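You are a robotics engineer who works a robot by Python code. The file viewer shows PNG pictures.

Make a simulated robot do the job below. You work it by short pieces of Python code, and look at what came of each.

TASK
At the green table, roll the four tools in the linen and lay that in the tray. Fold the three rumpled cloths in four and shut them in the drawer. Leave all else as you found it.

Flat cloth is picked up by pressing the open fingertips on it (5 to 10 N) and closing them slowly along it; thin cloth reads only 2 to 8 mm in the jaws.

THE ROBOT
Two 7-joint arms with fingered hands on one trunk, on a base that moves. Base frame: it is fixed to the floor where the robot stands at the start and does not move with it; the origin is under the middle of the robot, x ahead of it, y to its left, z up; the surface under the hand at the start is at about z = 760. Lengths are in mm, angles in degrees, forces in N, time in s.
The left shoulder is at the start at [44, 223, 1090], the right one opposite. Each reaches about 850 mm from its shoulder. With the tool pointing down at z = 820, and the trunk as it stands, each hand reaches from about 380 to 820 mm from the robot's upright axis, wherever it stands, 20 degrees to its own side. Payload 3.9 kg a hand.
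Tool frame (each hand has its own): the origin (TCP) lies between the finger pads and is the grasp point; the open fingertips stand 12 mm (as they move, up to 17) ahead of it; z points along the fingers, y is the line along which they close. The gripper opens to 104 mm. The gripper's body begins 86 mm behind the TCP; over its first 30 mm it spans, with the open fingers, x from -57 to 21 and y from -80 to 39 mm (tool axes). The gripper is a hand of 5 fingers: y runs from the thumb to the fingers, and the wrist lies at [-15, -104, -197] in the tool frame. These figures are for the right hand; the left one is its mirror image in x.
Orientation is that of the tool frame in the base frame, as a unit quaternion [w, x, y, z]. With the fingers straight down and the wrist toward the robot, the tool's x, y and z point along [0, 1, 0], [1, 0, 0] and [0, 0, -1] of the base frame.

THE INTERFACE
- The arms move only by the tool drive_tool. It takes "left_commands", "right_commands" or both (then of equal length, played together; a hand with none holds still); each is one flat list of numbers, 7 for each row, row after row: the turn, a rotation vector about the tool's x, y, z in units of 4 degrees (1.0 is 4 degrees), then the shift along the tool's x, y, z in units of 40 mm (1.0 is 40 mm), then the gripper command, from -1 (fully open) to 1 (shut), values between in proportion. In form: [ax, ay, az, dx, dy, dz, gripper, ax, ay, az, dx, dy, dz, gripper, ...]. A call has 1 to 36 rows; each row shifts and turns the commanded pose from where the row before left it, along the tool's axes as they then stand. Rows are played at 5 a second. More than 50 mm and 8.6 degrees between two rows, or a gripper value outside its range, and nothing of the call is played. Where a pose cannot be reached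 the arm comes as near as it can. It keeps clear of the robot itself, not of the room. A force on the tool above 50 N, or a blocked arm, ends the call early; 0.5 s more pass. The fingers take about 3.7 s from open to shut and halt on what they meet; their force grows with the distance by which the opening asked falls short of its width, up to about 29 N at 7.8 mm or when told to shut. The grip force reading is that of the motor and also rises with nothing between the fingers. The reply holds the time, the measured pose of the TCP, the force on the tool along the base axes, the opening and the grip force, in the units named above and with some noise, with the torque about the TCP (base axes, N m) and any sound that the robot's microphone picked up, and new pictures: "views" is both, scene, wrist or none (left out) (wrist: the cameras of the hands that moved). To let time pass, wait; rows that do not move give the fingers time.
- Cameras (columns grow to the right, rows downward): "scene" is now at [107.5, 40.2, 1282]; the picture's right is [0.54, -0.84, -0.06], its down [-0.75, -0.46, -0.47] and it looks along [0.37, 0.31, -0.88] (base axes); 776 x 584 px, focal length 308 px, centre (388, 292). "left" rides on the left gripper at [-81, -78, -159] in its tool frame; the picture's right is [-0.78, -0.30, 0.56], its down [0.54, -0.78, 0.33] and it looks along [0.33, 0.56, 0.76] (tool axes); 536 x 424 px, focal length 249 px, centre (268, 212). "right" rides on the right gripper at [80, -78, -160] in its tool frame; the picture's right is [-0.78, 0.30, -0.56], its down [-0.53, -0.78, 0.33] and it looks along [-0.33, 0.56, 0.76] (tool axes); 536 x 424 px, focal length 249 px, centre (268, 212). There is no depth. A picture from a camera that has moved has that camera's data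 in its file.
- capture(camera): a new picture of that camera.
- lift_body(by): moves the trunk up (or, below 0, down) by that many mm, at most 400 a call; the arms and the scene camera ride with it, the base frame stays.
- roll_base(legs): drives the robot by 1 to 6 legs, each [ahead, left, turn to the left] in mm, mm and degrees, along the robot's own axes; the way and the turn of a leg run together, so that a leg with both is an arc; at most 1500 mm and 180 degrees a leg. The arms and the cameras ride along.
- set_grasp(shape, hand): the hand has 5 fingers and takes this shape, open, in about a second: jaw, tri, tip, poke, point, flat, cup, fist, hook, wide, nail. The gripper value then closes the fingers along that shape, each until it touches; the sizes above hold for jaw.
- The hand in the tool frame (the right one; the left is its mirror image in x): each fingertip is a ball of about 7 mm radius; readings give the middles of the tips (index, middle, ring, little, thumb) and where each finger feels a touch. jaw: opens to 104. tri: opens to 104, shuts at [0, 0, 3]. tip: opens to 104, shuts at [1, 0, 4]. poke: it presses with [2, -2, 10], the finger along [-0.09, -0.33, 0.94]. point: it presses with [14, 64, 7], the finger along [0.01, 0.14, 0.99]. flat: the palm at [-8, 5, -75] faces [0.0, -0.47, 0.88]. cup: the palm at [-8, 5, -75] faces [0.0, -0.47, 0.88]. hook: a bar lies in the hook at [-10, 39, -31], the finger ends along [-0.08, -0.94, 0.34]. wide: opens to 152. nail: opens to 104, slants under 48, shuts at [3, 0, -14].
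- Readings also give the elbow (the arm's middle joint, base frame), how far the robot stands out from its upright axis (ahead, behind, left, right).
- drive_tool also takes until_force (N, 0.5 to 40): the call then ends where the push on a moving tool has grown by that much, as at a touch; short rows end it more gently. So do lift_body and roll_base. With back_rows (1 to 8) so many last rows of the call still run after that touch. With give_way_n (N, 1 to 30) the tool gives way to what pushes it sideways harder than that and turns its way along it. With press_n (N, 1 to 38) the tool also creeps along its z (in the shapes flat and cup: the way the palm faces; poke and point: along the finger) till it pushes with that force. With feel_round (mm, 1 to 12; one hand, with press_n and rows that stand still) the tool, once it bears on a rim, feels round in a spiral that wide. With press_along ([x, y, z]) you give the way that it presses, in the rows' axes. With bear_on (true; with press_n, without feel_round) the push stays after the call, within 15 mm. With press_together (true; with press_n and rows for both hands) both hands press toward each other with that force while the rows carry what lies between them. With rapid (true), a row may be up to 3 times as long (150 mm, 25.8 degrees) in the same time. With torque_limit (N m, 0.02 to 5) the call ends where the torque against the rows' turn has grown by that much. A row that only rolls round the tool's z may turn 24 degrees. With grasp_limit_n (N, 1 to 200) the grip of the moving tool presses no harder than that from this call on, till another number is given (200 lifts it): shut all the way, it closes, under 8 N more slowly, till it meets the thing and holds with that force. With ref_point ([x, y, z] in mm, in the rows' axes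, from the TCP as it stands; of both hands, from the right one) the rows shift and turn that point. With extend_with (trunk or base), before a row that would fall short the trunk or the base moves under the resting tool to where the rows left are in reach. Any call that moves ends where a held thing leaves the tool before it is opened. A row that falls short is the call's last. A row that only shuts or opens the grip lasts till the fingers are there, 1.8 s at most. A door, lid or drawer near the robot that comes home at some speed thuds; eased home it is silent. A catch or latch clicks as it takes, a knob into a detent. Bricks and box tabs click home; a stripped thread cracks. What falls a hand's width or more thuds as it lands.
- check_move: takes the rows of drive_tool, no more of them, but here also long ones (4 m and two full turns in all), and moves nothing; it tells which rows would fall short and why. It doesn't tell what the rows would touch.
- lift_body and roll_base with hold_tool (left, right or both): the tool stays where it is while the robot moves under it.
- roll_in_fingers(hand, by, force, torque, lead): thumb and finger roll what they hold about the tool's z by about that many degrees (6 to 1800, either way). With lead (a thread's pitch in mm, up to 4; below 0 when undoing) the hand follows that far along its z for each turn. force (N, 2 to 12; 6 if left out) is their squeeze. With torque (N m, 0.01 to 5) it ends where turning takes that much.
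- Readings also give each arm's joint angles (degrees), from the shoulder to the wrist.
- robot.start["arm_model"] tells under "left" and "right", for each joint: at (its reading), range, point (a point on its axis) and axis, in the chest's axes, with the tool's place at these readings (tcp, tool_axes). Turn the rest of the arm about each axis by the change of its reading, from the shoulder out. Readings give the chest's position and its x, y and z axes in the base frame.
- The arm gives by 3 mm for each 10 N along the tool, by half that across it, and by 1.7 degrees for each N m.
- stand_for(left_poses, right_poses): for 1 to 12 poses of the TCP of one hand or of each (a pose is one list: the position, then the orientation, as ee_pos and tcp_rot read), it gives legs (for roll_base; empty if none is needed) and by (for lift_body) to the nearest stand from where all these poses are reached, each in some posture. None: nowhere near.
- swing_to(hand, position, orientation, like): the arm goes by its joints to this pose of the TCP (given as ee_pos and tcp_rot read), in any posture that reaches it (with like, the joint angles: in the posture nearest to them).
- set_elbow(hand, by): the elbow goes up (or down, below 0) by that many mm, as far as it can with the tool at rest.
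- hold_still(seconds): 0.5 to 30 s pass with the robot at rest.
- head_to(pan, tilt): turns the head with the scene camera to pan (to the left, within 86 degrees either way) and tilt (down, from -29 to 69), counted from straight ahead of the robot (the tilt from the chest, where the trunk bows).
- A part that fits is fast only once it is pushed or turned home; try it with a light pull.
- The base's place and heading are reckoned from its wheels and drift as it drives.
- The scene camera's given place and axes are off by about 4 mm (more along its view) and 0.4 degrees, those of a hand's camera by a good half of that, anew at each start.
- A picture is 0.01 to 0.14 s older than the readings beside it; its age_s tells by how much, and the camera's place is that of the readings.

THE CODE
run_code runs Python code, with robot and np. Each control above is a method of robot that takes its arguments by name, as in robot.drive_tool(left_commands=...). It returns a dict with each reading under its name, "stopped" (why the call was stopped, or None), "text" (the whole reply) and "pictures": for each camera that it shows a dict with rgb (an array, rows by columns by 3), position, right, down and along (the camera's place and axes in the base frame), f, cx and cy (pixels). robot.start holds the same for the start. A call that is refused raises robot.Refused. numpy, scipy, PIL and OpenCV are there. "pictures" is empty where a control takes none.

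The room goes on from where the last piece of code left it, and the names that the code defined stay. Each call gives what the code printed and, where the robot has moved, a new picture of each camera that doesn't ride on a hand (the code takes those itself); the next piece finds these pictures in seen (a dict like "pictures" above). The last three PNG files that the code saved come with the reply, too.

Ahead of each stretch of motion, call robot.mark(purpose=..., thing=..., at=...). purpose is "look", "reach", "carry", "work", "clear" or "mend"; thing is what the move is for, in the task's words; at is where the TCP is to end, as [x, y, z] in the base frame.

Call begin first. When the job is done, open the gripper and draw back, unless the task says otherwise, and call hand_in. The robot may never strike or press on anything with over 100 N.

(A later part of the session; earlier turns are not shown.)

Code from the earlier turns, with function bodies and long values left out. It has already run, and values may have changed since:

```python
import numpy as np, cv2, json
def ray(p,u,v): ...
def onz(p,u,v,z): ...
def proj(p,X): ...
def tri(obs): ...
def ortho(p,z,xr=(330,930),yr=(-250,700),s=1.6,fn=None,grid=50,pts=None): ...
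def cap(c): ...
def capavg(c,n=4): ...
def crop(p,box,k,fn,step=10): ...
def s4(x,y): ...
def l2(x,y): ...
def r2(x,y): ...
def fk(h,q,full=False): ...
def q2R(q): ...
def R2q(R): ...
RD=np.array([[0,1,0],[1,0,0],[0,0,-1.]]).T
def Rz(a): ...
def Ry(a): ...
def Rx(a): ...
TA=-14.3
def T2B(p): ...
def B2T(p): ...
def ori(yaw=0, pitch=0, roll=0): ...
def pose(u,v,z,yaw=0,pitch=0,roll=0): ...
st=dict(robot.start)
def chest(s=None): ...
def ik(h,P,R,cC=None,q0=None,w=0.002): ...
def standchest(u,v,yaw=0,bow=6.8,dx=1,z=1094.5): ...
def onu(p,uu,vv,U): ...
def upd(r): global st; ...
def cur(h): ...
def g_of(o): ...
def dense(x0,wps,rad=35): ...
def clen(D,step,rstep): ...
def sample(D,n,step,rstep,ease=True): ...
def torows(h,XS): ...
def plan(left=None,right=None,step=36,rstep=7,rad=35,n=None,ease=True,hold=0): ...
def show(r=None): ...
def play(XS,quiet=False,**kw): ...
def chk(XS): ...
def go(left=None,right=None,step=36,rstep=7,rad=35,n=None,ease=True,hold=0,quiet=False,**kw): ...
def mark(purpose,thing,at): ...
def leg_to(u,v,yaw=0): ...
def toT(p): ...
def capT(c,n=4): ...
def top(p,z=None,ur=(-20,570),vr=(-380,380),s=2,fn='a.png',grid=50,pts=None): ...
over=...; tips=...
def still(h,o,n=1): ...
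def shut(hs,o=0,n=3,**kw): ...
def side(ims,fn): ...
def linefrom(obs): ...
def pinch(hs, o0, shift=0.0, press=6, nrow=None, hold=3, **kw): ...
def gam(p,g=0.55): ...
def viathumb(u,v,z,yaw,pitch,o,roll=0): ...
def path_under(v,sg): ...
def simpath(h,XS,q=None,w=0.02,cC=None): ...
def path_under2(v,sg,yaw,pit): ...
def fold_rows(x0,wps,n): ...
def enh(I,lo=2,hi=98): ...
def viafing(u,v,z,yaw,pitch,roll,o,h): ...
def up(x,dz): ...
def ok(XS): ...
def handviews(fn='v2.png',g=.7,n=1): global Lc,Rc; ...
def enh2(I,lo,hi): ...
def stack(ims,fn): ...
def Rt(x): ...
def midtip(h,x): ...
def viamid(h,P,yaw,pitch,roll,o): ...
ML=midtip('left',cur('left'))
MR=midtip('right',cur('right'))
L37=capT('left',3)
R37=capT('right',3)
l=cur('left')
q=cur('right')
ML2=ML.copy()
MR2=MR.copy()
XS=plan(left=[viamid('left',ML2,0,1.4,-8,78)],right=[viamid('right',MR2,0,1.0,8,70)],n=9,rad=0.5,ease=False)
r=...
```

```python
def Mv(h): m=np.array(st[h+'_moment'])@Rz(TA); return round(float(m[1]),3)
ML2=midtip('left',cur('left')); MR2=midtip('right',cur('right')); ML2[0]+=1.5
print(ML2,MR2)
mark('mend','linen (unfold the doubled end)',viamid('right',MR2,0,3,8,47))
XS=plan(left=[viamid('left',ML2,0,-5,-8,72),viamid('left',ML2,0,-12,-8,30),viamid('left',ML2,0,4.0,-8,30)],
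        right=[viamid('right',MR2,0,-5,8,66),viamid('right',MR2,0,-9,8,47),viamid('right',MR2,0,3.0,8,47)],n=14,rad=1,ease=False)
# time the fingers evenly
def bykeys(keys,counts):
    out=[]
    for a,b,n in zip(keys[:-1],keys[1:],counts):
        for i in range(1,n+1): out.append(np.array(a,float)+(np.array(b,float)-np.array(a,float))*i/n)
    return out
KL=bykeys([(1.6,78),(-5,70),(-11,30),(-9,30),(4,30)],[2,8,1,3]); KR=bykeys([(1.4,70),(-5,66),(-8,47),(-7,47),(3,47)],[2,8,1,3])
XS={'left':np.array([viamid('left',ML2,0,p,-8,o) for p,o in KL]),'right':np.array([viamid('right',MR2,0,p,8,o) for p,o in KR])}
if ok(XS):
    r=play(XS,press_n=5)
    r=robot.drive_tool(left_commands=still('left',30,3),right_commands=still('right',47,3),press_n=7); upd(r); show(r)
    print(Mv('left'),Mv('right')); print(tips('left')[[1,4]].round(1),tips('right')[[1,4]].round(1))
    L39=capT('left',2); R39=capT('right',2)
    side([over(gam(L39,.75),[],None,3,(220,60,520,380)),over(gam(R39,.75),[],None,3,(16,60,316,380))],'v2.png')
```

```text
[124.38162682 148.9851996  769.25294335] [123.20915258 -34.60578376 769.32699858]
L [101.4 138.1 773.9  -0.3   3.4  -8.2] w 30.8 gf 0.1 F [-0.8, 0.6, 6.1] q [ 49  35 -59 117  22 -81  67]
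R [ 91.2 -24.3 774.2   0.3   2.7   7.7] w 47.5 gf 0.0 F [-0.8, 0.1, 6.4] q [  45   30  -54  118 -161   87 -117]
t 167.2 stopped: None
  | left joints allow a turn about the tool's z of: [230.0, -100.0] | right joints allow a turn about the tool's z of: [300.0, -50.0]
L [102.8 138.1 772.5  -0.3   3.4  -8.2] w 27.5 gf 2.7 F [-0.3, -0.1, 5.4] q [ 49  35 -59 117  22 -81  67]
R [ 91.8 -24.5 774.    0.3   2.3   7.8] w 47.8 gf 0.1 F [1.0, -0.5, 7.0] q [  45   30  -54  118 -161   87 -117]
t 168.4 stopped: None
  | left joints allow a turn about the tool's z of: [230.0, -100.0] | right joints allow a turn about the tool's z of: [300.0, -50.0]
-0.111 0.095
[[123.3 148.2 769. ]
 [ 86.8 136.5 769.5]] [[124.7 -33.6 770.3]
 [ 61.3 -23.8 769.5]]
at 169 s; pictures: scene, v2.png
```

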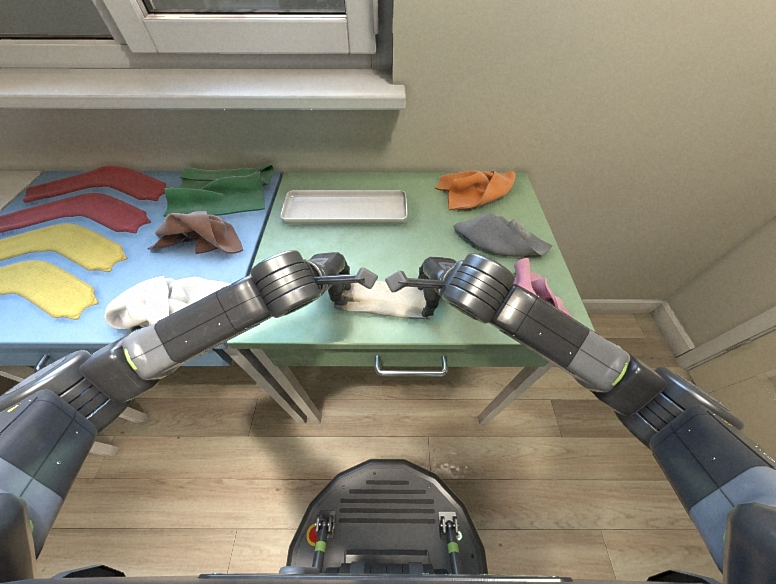

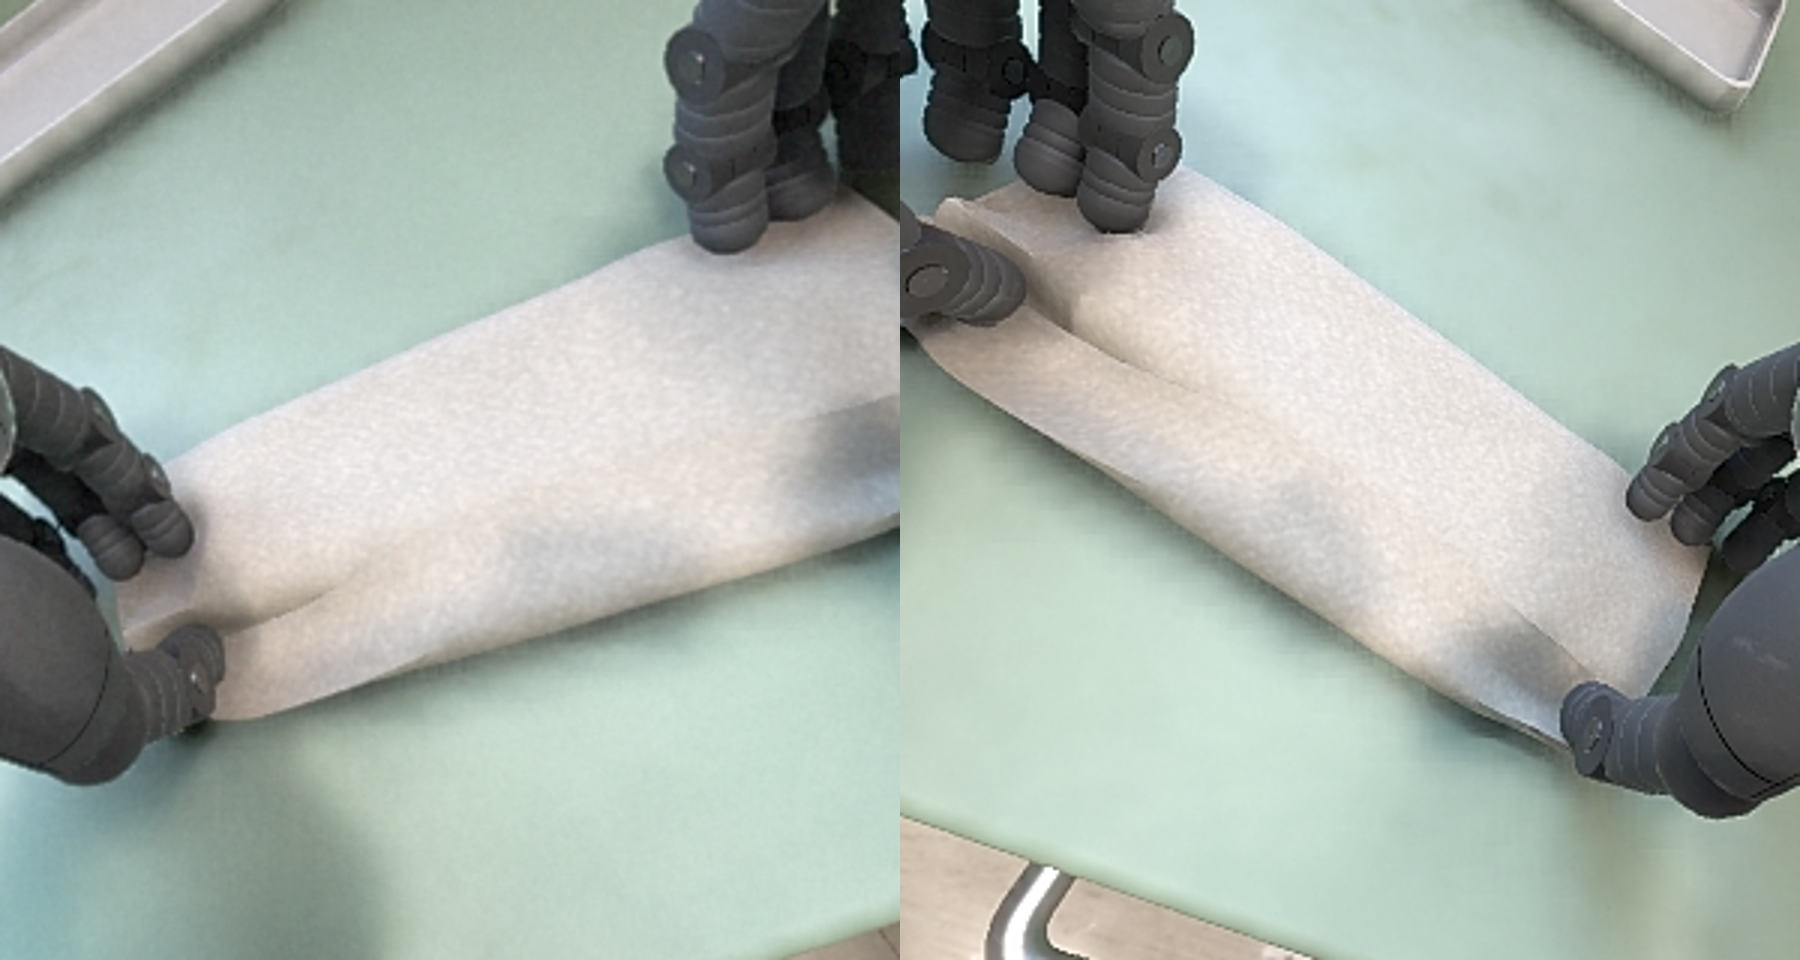

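```python
ML3=midtip('left',cur('left')); MR3=midtip('right',cur('right'))
def pit(drop,o): return np.degrees(np.arcsin(drop/(o+15.)))
KL=[(pit(4.4,30),30)]*2+[(pit(4.4+0.01*(o-30),o),o) for o in np.linspace(30,88,15)[1:]]
KR=[(pit(2.9,47),47)]*2+[(pit(2.9+0.01*(o-47),o),o) for o in np.linspace(47,92,15)[1:]]
ML3[1]=149; 
XS={'left':np.array([viamid('left',ML3-[0.04*(o-30),0,0],0,p,-8,o) for p,o in KL]),'right':np.array([viamid('right',MR3-[0.04*(o-47),0,0],0,p,8,o) for p,o in KR])}
mark('mend','linen (unfold the doubled end)',XS['right'][-1])
if ok(XS):
    r=play(XS,press_n=7)
    print(Mv('left'),Mv('right')); print(tips('left')[[1,4]].round(1),tips('right')[[1,4]].round(1))
    L40=capT('left',2); R40=capT('right',2)
    stack([enh2(top(L40,766,(-10,160),(-60,180),4,None,10),40,240),enh2(top(R40,766,(-10,160),(-60,180),4,None,10),40,240)],'v1.png')
    side([over(gam(L40,.75),[],None,3,(220,60,520,380)),over(gam(R40,.75),[],None,3,(16,60,316,380))],'v2.png')
```

```text
L [ 71.5 139.  773.2   0.2   2.4  -8.3] w 91.8 gf 0.0 F [1.2, -0.5, 7.5] q [ 47  36 -59 123  21 -85  69]
R [ 68.7 -24.7 772.2  -0.3   1.8   8.3] w 92.1 gf 0.1 F [1.7, -0.4, 6.8] q [  43   31  -55  122 -162   89 -114]
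t 172.3 stopped: None
  | left joints allow a turn about the tool's z of: [240.0, -40.0] | right joints allow a turn about the tool's z of: [40.0, -50.0]
0.359 0.155
[[122.5 149.7 770.3]
 [ 16.5 137.8 767.6]] [[123.8 -35.5 769.3]
 [ 12.3 -24.1 768. ]]
at 172 s; pictures: scene, v1.png, v2.png
```

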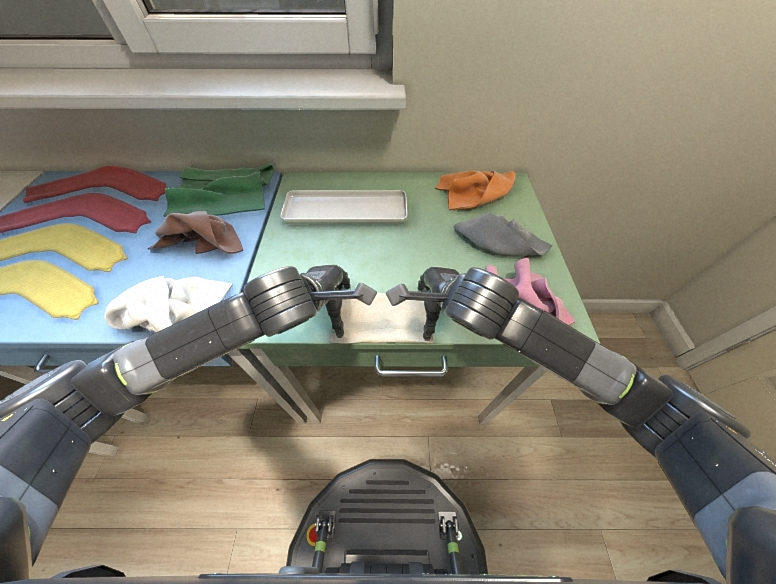

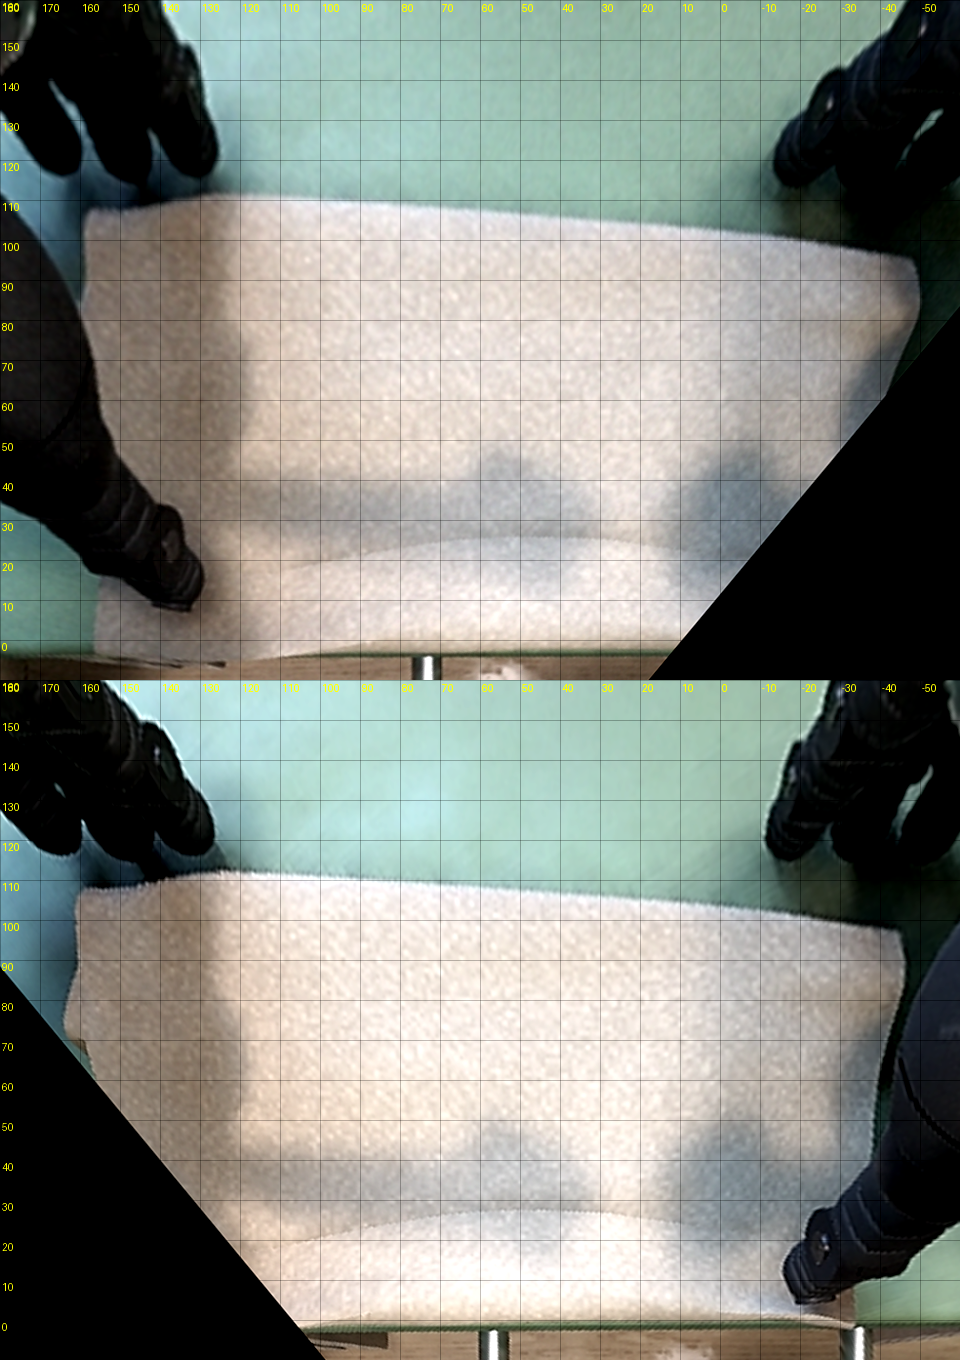

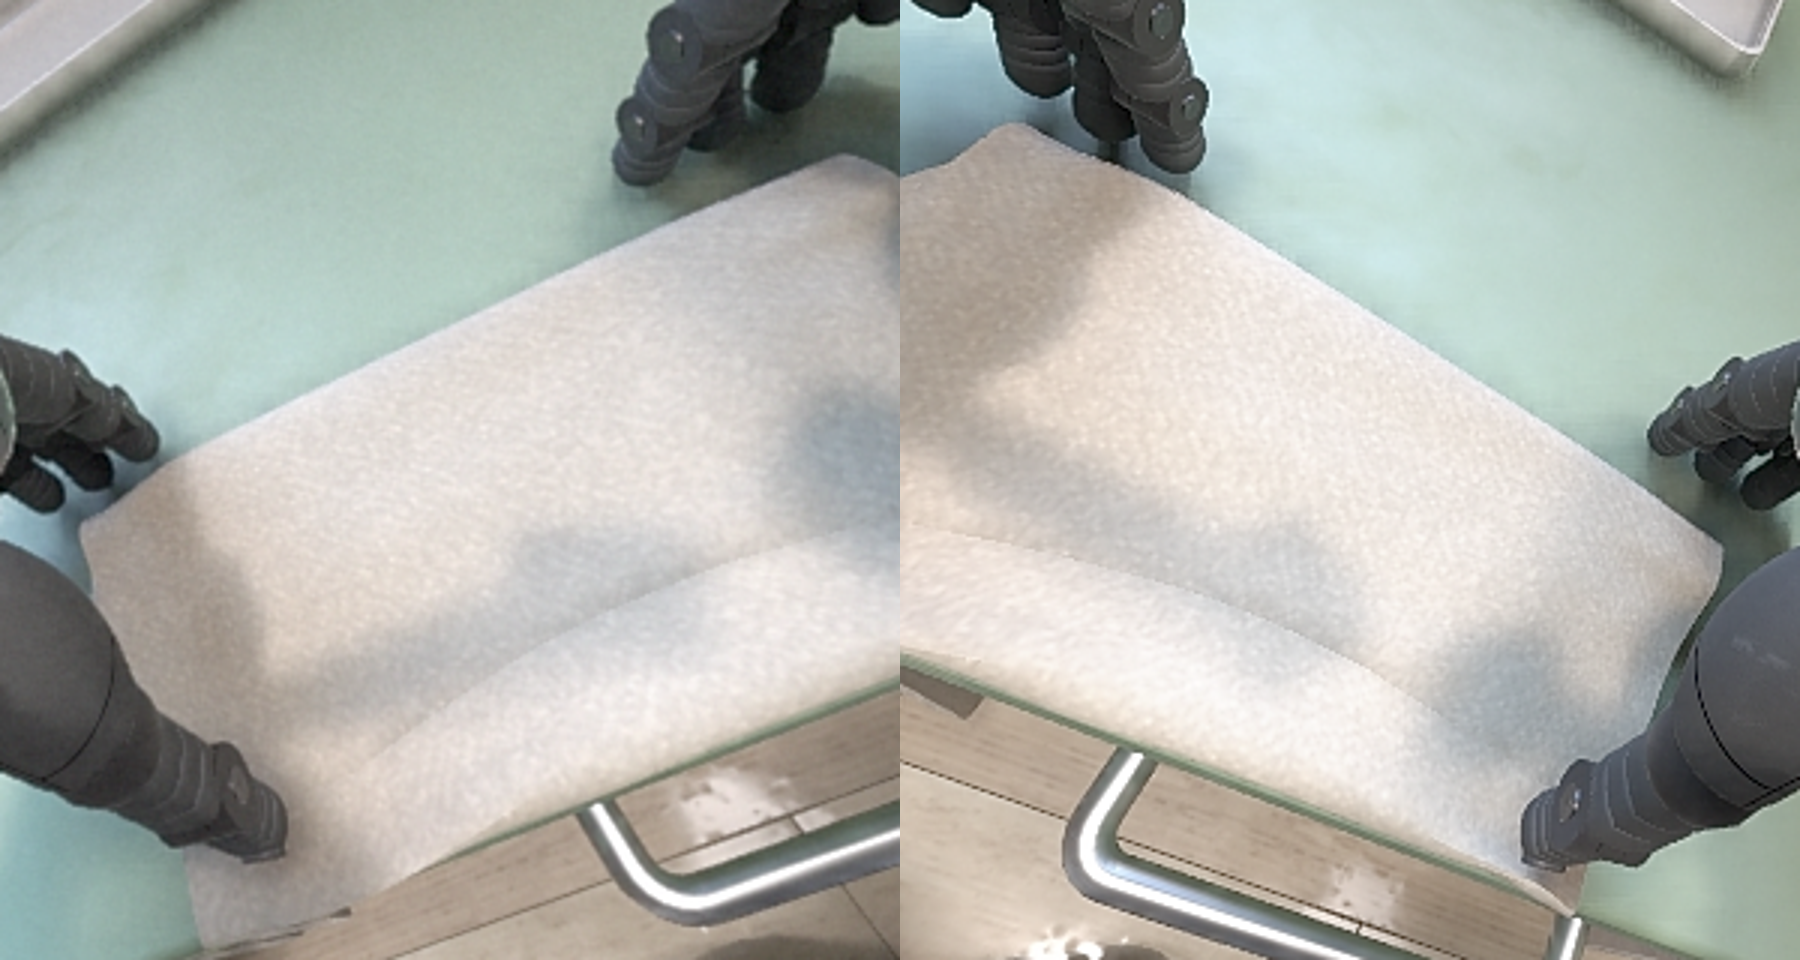

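```python
from scipy.ndimage import gaussian_filter, shift as ndshift
L41=capT('left',12); R41=capT('right',12)
def hp(p,z,ur,vr,s):
    a=np.asarray(top(p,z,ur,vr,s,None,0)).astype(float).mean(2); return (gaussian_filter(a,0.35*s)-gaussian_filter(a,1.6*s))
s=4; ur=(-5,120); vr=(-10,125)
print(L41['position'],R41['position'])
A=hp(L41,766,ur,vr,s); B=hp(R41,766,ur,vr,s)
for v0,v1 in ((5,55),(55,110)):
  out=[]
  for u in range(4,112,5):
    r0=int((ur[1]-u-3)*s); r1=int((ur[1]-u+3)*s); c0=int((vr[1]-v1)*s); c1=int((vr[1]-v0)*s)
    m=cv2.matchTemplate(B[max(r0-18,0):r1+8,c0-36:c1+36].astype(np.float32),A[r0:r1,c0:c1].astype(np.float32),cv2.TM_CCOEFF_NORMED)
    i,j=np.unravel_index(m.argmax(),m.shape); out.append((u,round(-(j-36)/s,2),round(float(m.max()),2)))
  print(v0,v1,out)
```

```text
[-13.40240332  82.13449693 939.6       ] [-13.87954843  32.99406212 938.5       ]
5 55 [(4, np.float64(2.25), 0.19), (9, np.float64(2.0), 0.58), (14, np.float64(1.75), 0.91), (19, np.float64(1.5), 0.91), (24, np.float64(1.25), 0.92), (29, np.float64(1.5), 0.91), (34, np.float64(1.75), 0.86), (39, np.float64(1.75), 0.82), (44, np.float64(2.0), 0.82), (49, np.float64(2.25), 0.82), (54, np.float64(2.75), 0.87), (59, np.float64(2.75), 0.9), (64, np.float64(3.0), 0.87), (69, np.float64(3.25), 0.89), (74, np.float64(3.5), 0.85), (79, np.float64(3.5), 0.88), (84, np.float64(3.75), 0.89), (89, np.float64(4.25), 0.94), (94, np.float64(4.5), 0.92), (99, np.float64(4.75), 0.94), (104, np.float64(-0.75), 0.93), (109, np.float64(-1.0), 0.9)]
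55 110 [(4, np.float64(-7.75), 0.24), (9, np.float64(1.0), 0.49), (14, np.float64(0.75), 0.56), (19, np.float64(0.25), 0.7), (24, np.float64(0.0), 0.84), (29, np.float64(0.0), 0.84), (34, np.float64(0.25), 0.78), (39, np.float64(0.5), 0.83), (44, np.float64(0.75), 0.87), (49, np.float64(1.25), 0.89), (54, np.float64(1.75), 0.91), (59, np.float64(2.0), 0.89), (64, np.float64(2.5), 0.91), (69, np.float64(2.75), 0.93), (74, np.float64(2.75), 0.92), (79, np.float64(3.0), 0.91), (84, np.float64(3.25), 0.9), (89, np.float64(3.5), 0.89), (94, np.float64(4.0), 0.88), (99, np.float64(4.25), 0.9), (104, np.float64(4.25), 0.92), (109, np.float64(4.0), 0.91)]
at 172 s; pictures: none, as the robot has not moved
```

```python
mark('reach','linen roll',[80,72,774])
l=cur('left'); q=cur('right')
XS=plan(left=[[l[0],l[1],800,0,2,-8,88],[80,76,800,0,0,0,66]],
        right=[[q[0],q[1]-3,800,2,2,8,85],viathumb(5,-50,808,38,25,40,6),viathumb(8,-25,800,42,38,8,6)],step=20,rstep=6,rad=14,n=15)
if ok(XS):
    r=play(XS,grasp_limit_n=12)
    L42=capT('left',6); R42=capT('right',6)
    P=np.vstack([tips('left'),tips('right')])
    top(L42,766,(-20,150),(-60,180),5,'v1.png',10,pts=P)
    over(gam(R42,.75),[],'v2.png',3,(40,60,400,360))
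```

```text
L [ 79.6  76.2 795.7  -0.2  -0.    0.2] w 66.7 gf 0.1 F [0.1, 0.0, 0.3] q [  56   20  -64  115   20 -101   67]
R [ 12.1 -19.9 805.5  42.4  37.9   5.6] w 7.6 gf 0.0 F [0.3, 0.2, -0.3] q [  18   53  -44  131 -164   22 -146]
t 176.6 stopped: None
  | left joints allow a turn about the tool's z of: [240.0, -20.0] | right joints allow a turn about the tool's z of: [30.0, -80.0]
at 177 s; pictures: scene, v1.png, v2.png
```

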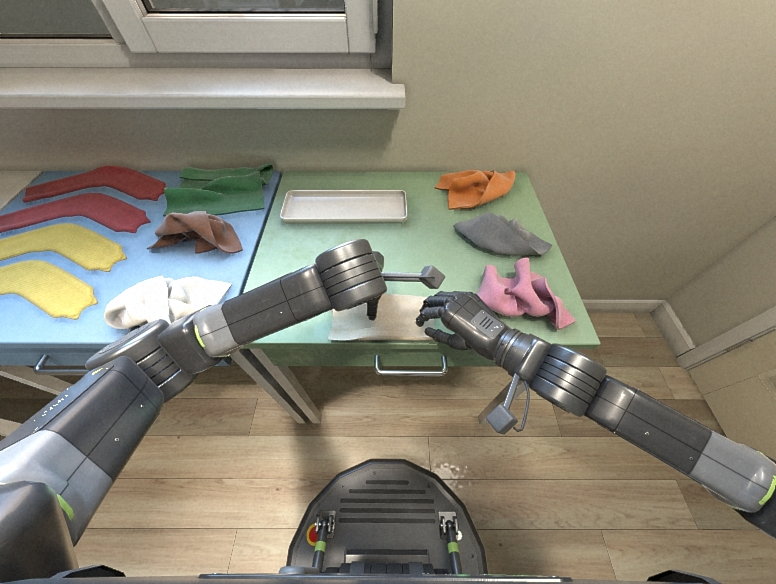

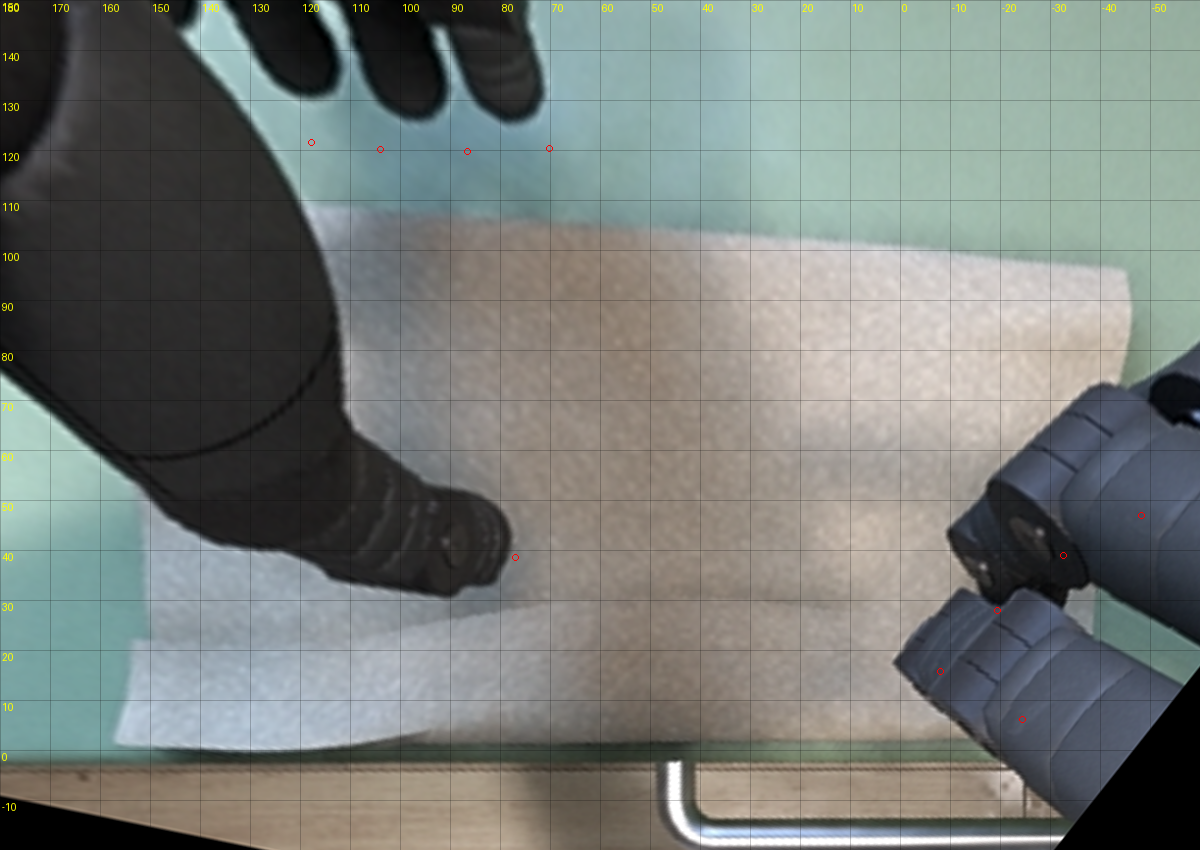

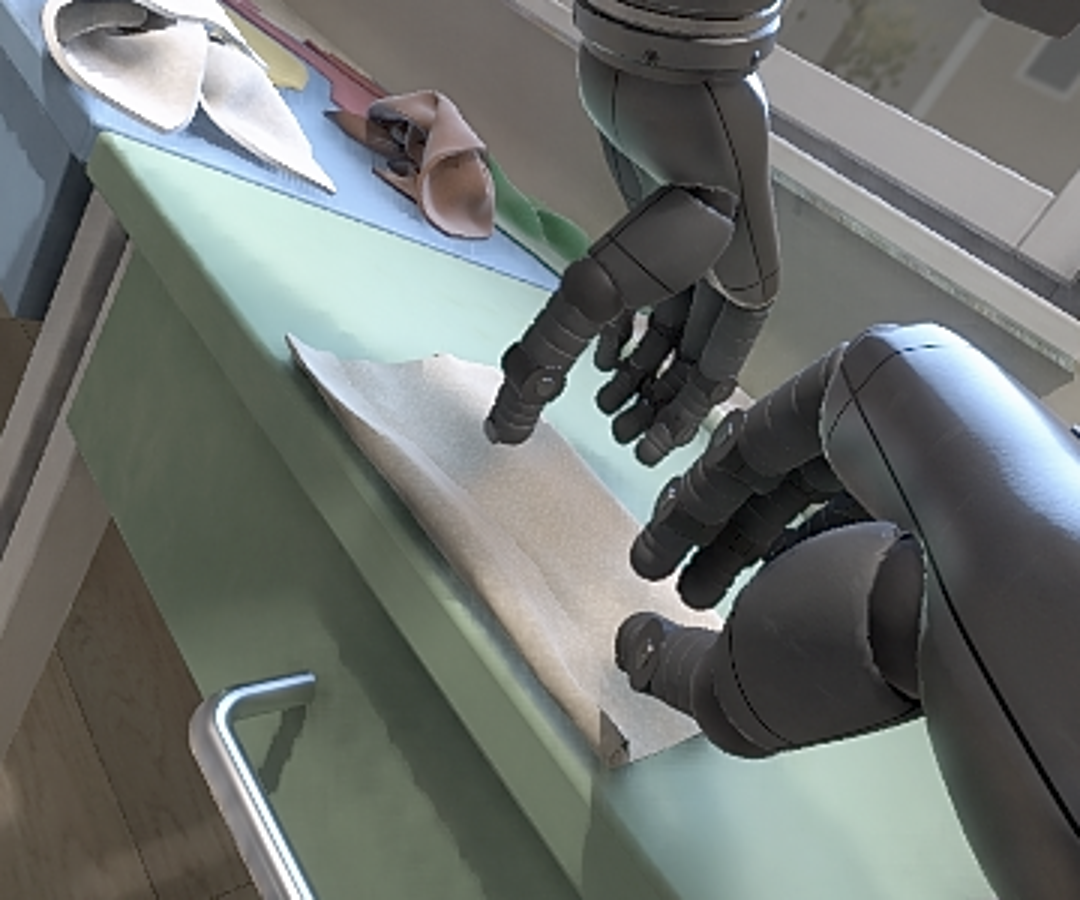

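```python
print(cur('left'), cur('right'))
ps=capT('scene',3)
top(ps,765,(-60,560),(-380,380),1.6,'t.png',grid=True)
handviews('h.png')
```

```text
[ 79.63816373  76.23255786 795.7         -0.24143146  -0.02050723   0.16073569  66.        ] [ 12.09738496 -19.92945752 805.5         42.39430249  37.91024965   5.62804544   8.        ]
at 177 s; pictures: t.png, h.png
```

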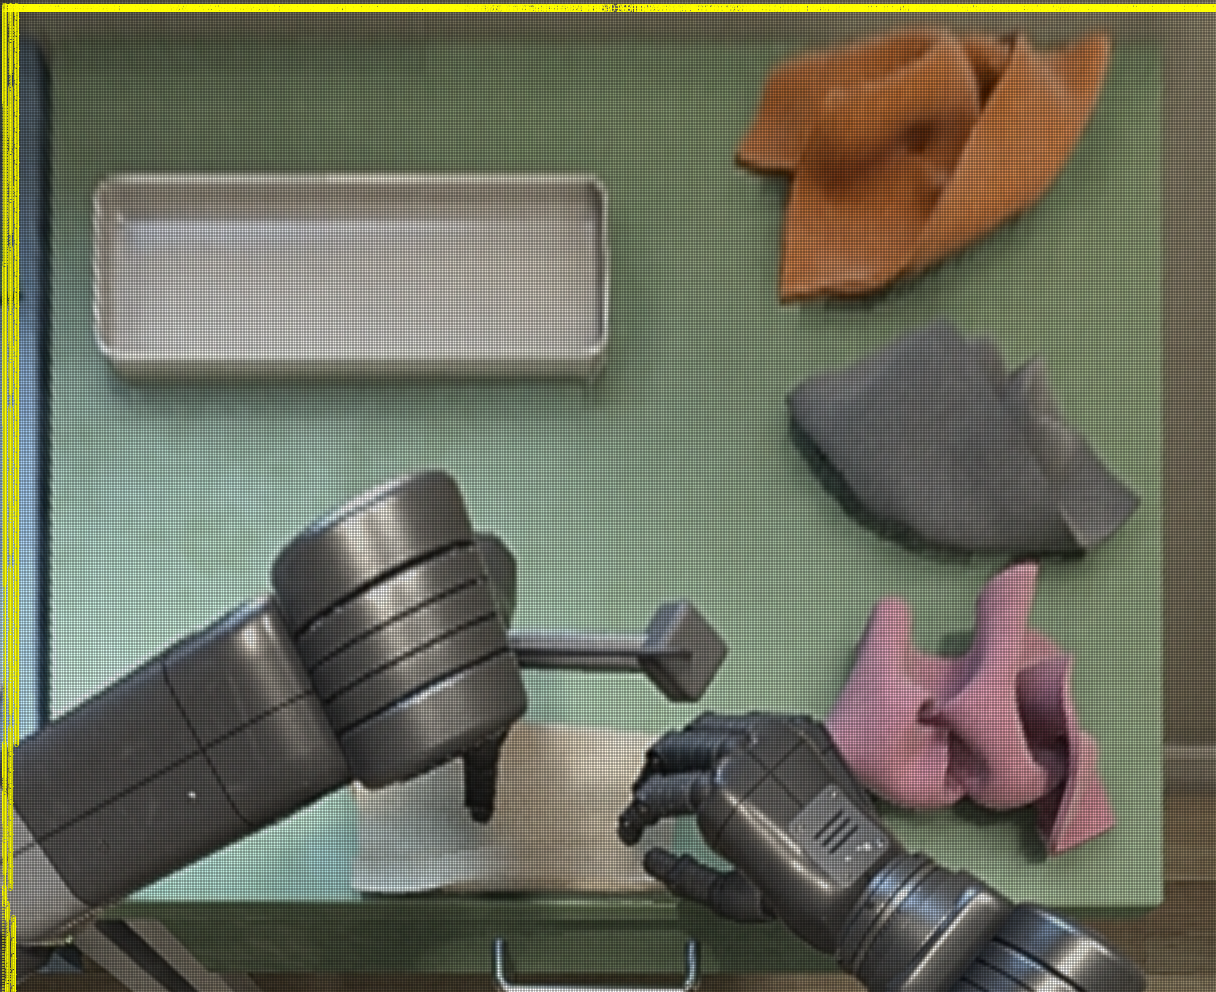

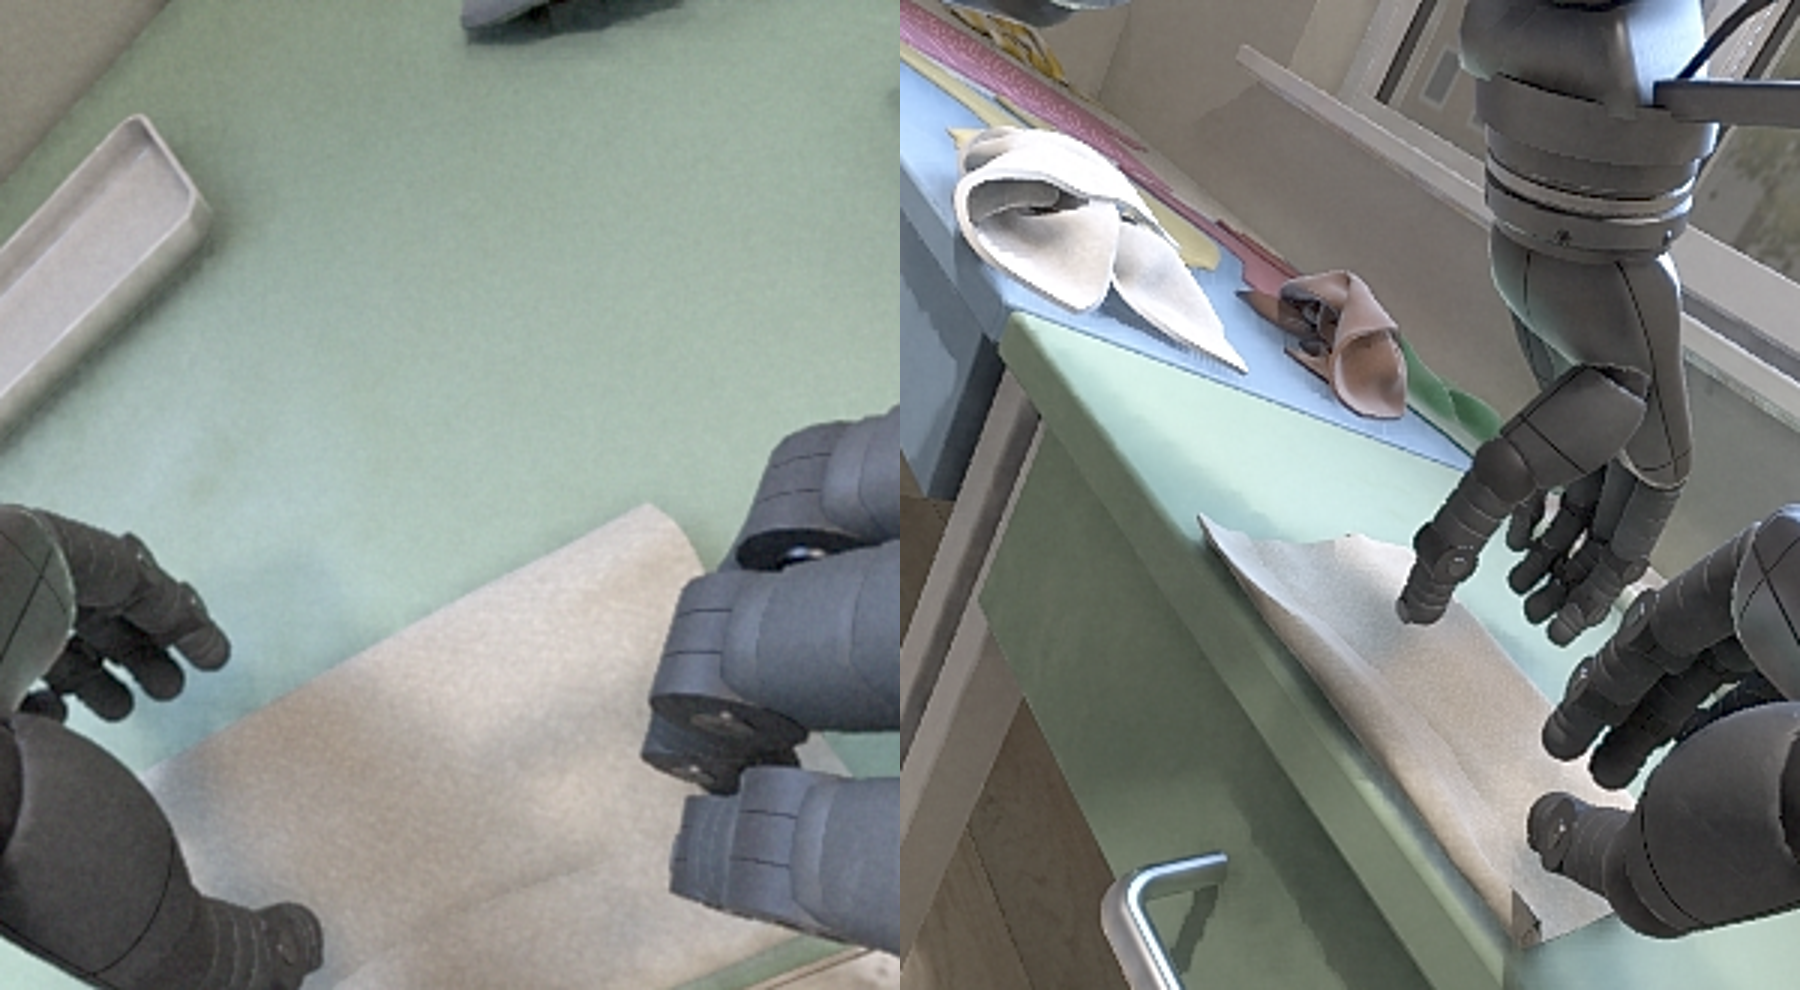

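```python
print(tips('left')); print(tips('right'))
```

```text
[[120.21148007  70.17334354 791.46893365]
 [119.78053721  86.57580159 791.31512137]
 [120.15542857 103.96168363 795.86380932]
 [121.41717458 117.6238921  807.5017669 ]
 [ 38.53928269  76.8133168  793.0158434 ]]
[[ 15.6589529   -8.07489146 809.59932889]
 [ 27.8217122  -19.50125791 808.77141831]
 [ 38.849113   -32.79333563 810.30995706]
 [ 46.83534227 -48.23877777 819.85188868]
 [  6.11262168 -24.50893516 796.42360241]]
at 177 s; pictures: none, as the robot has not moved
```

```python
wl=[[80,76,773.4,0,-1,0,66]]
xr=viathumb(24,24,774,45,40,14,6)
wr=[up(np.array(xr),12),xr]
XS=plan(left=wl,right=wr,step=16,rad=15)
print(len(XS['left']),xr)
if ok(XS):
    mark('reach','linen with the four tools',wl[0][:3])
    r=play(XS)
    print(r.get('left_touch'),r.get('right_touch'))
    print(tips('right').round(1))
    handviews('h.png')
```

```text
6 [np.float64(30.795563691890308), np.float64(30.381652094750336), np.float64(785.4535946606745), 45, 40, 6, 14]
L [ 80.2  76.3 772.9   0.1  -1.1   0.3] w 66.7 gf 0.3 F [-0.2, 0.2, 0.2] q [ 55  20 -65 112  19 -98  68]
R [ 31.   30.4 785.1  45.   39.7   6.2] w 13.5 gf 0.1 F [0.2, 0.3, -0.5] q [  23   43  -50  123 -163   21 -152]
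t 178.2 stopped: None
  | left joints allow a turn about the tool's z of: [230.0, -100.0] | right joints allow a turn about the tool's z of: [30.0, -80.0]
None None
[[ 36.1  43.7 790.6]
 [ 48.2  32.9 790. ]
 [ 59.7  20.4 792.8]
 [ 67.6   5.8 801. ]
 [ 23.8  23.8 773.7]]
at 178 s; pictures: scene, h.png
```

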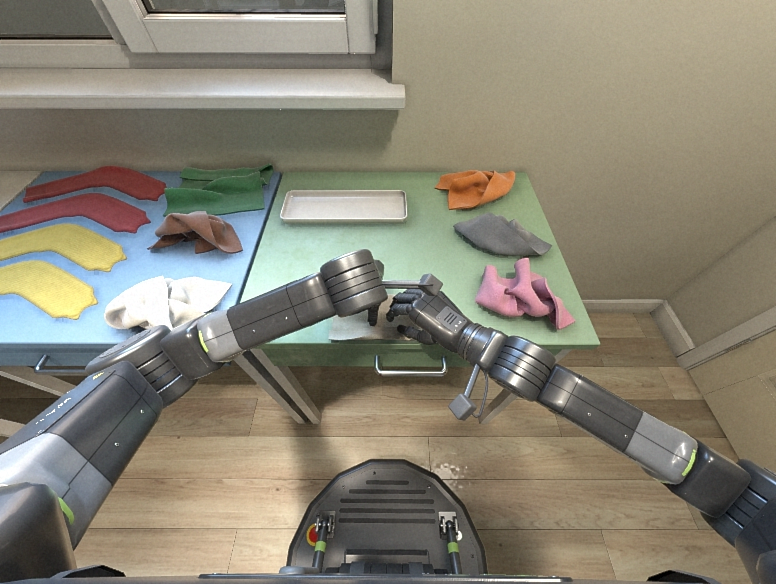

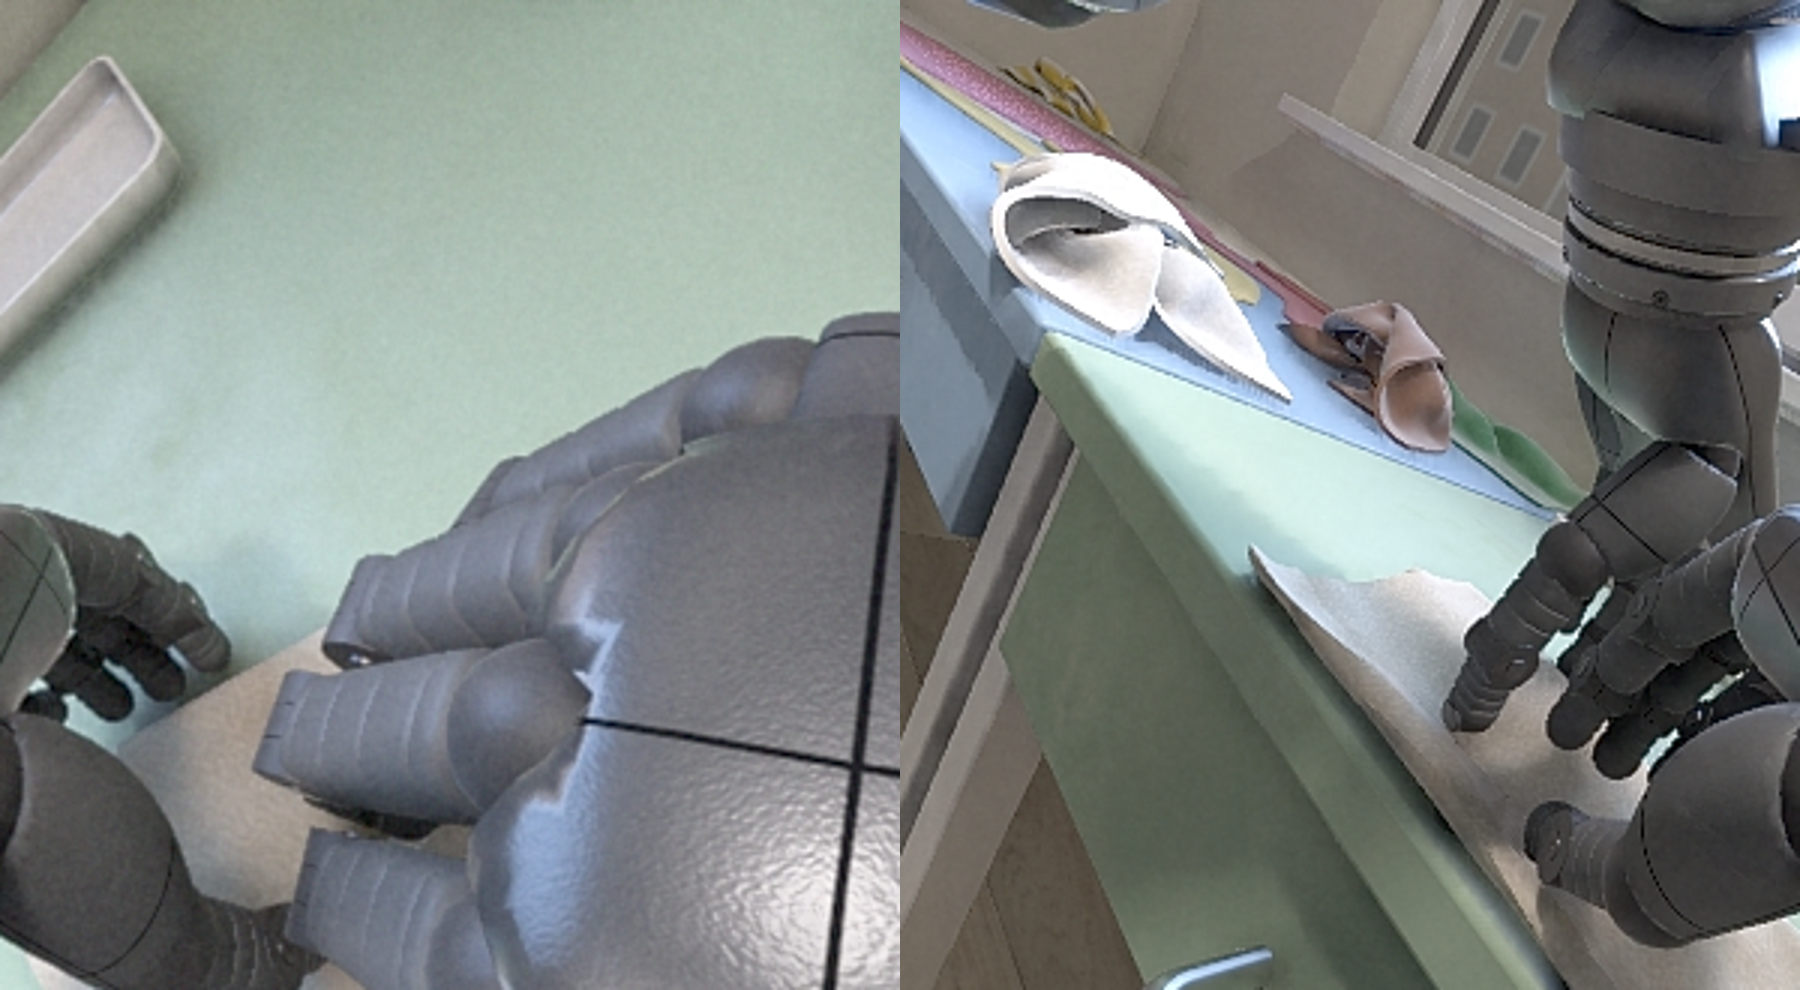

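```python
pr=capT('right',4)
over(pr,[[24,24,762],[30,24,762],[20,24,762],[10,24,762],[0,24,762],[30,50,762],[30,0,762]],'a.png',k=6,box=(300,230,500,424),r3=1)
from PIL import Image
im=Image.open('a.png'); print(im.size)
```

```text
(1200, 1164)
at 178 s; pictures: a.png
```

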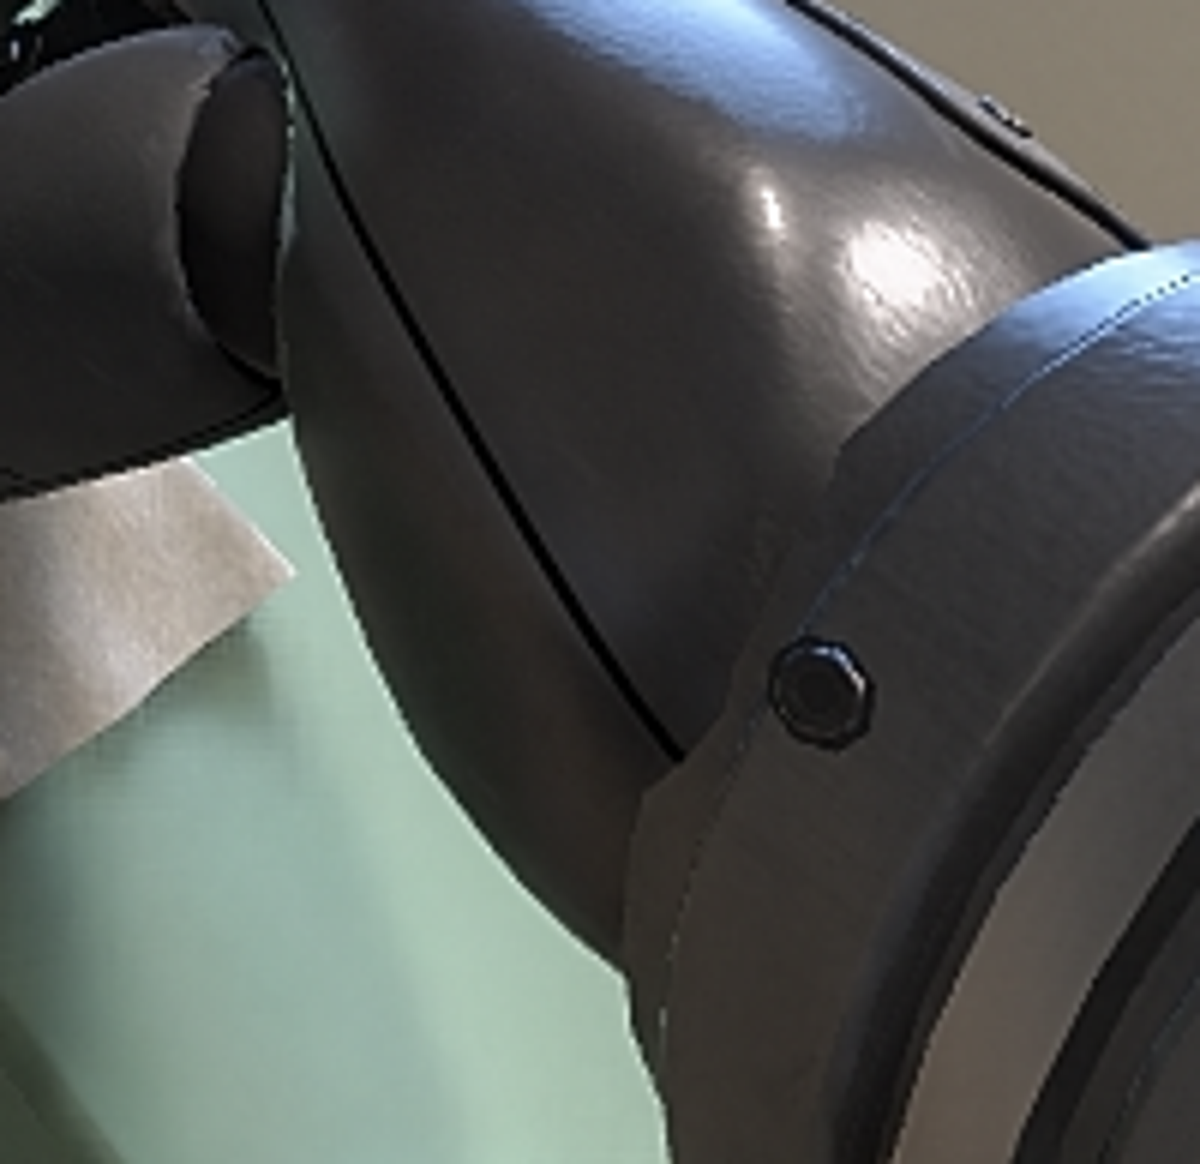

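```python
over(gam(pr,0.7) if isinstance(gam(pr,0.7),dict) else pr,[[24,24,762],[30,24,762],[20,24,762],[10,24,762],[0,24,762],[30,50,762],[30,0,762]],'a.png',k=6,box=(140,200,340,400),r3=1)
```

```text
at 178 s; pictures: a.png
```

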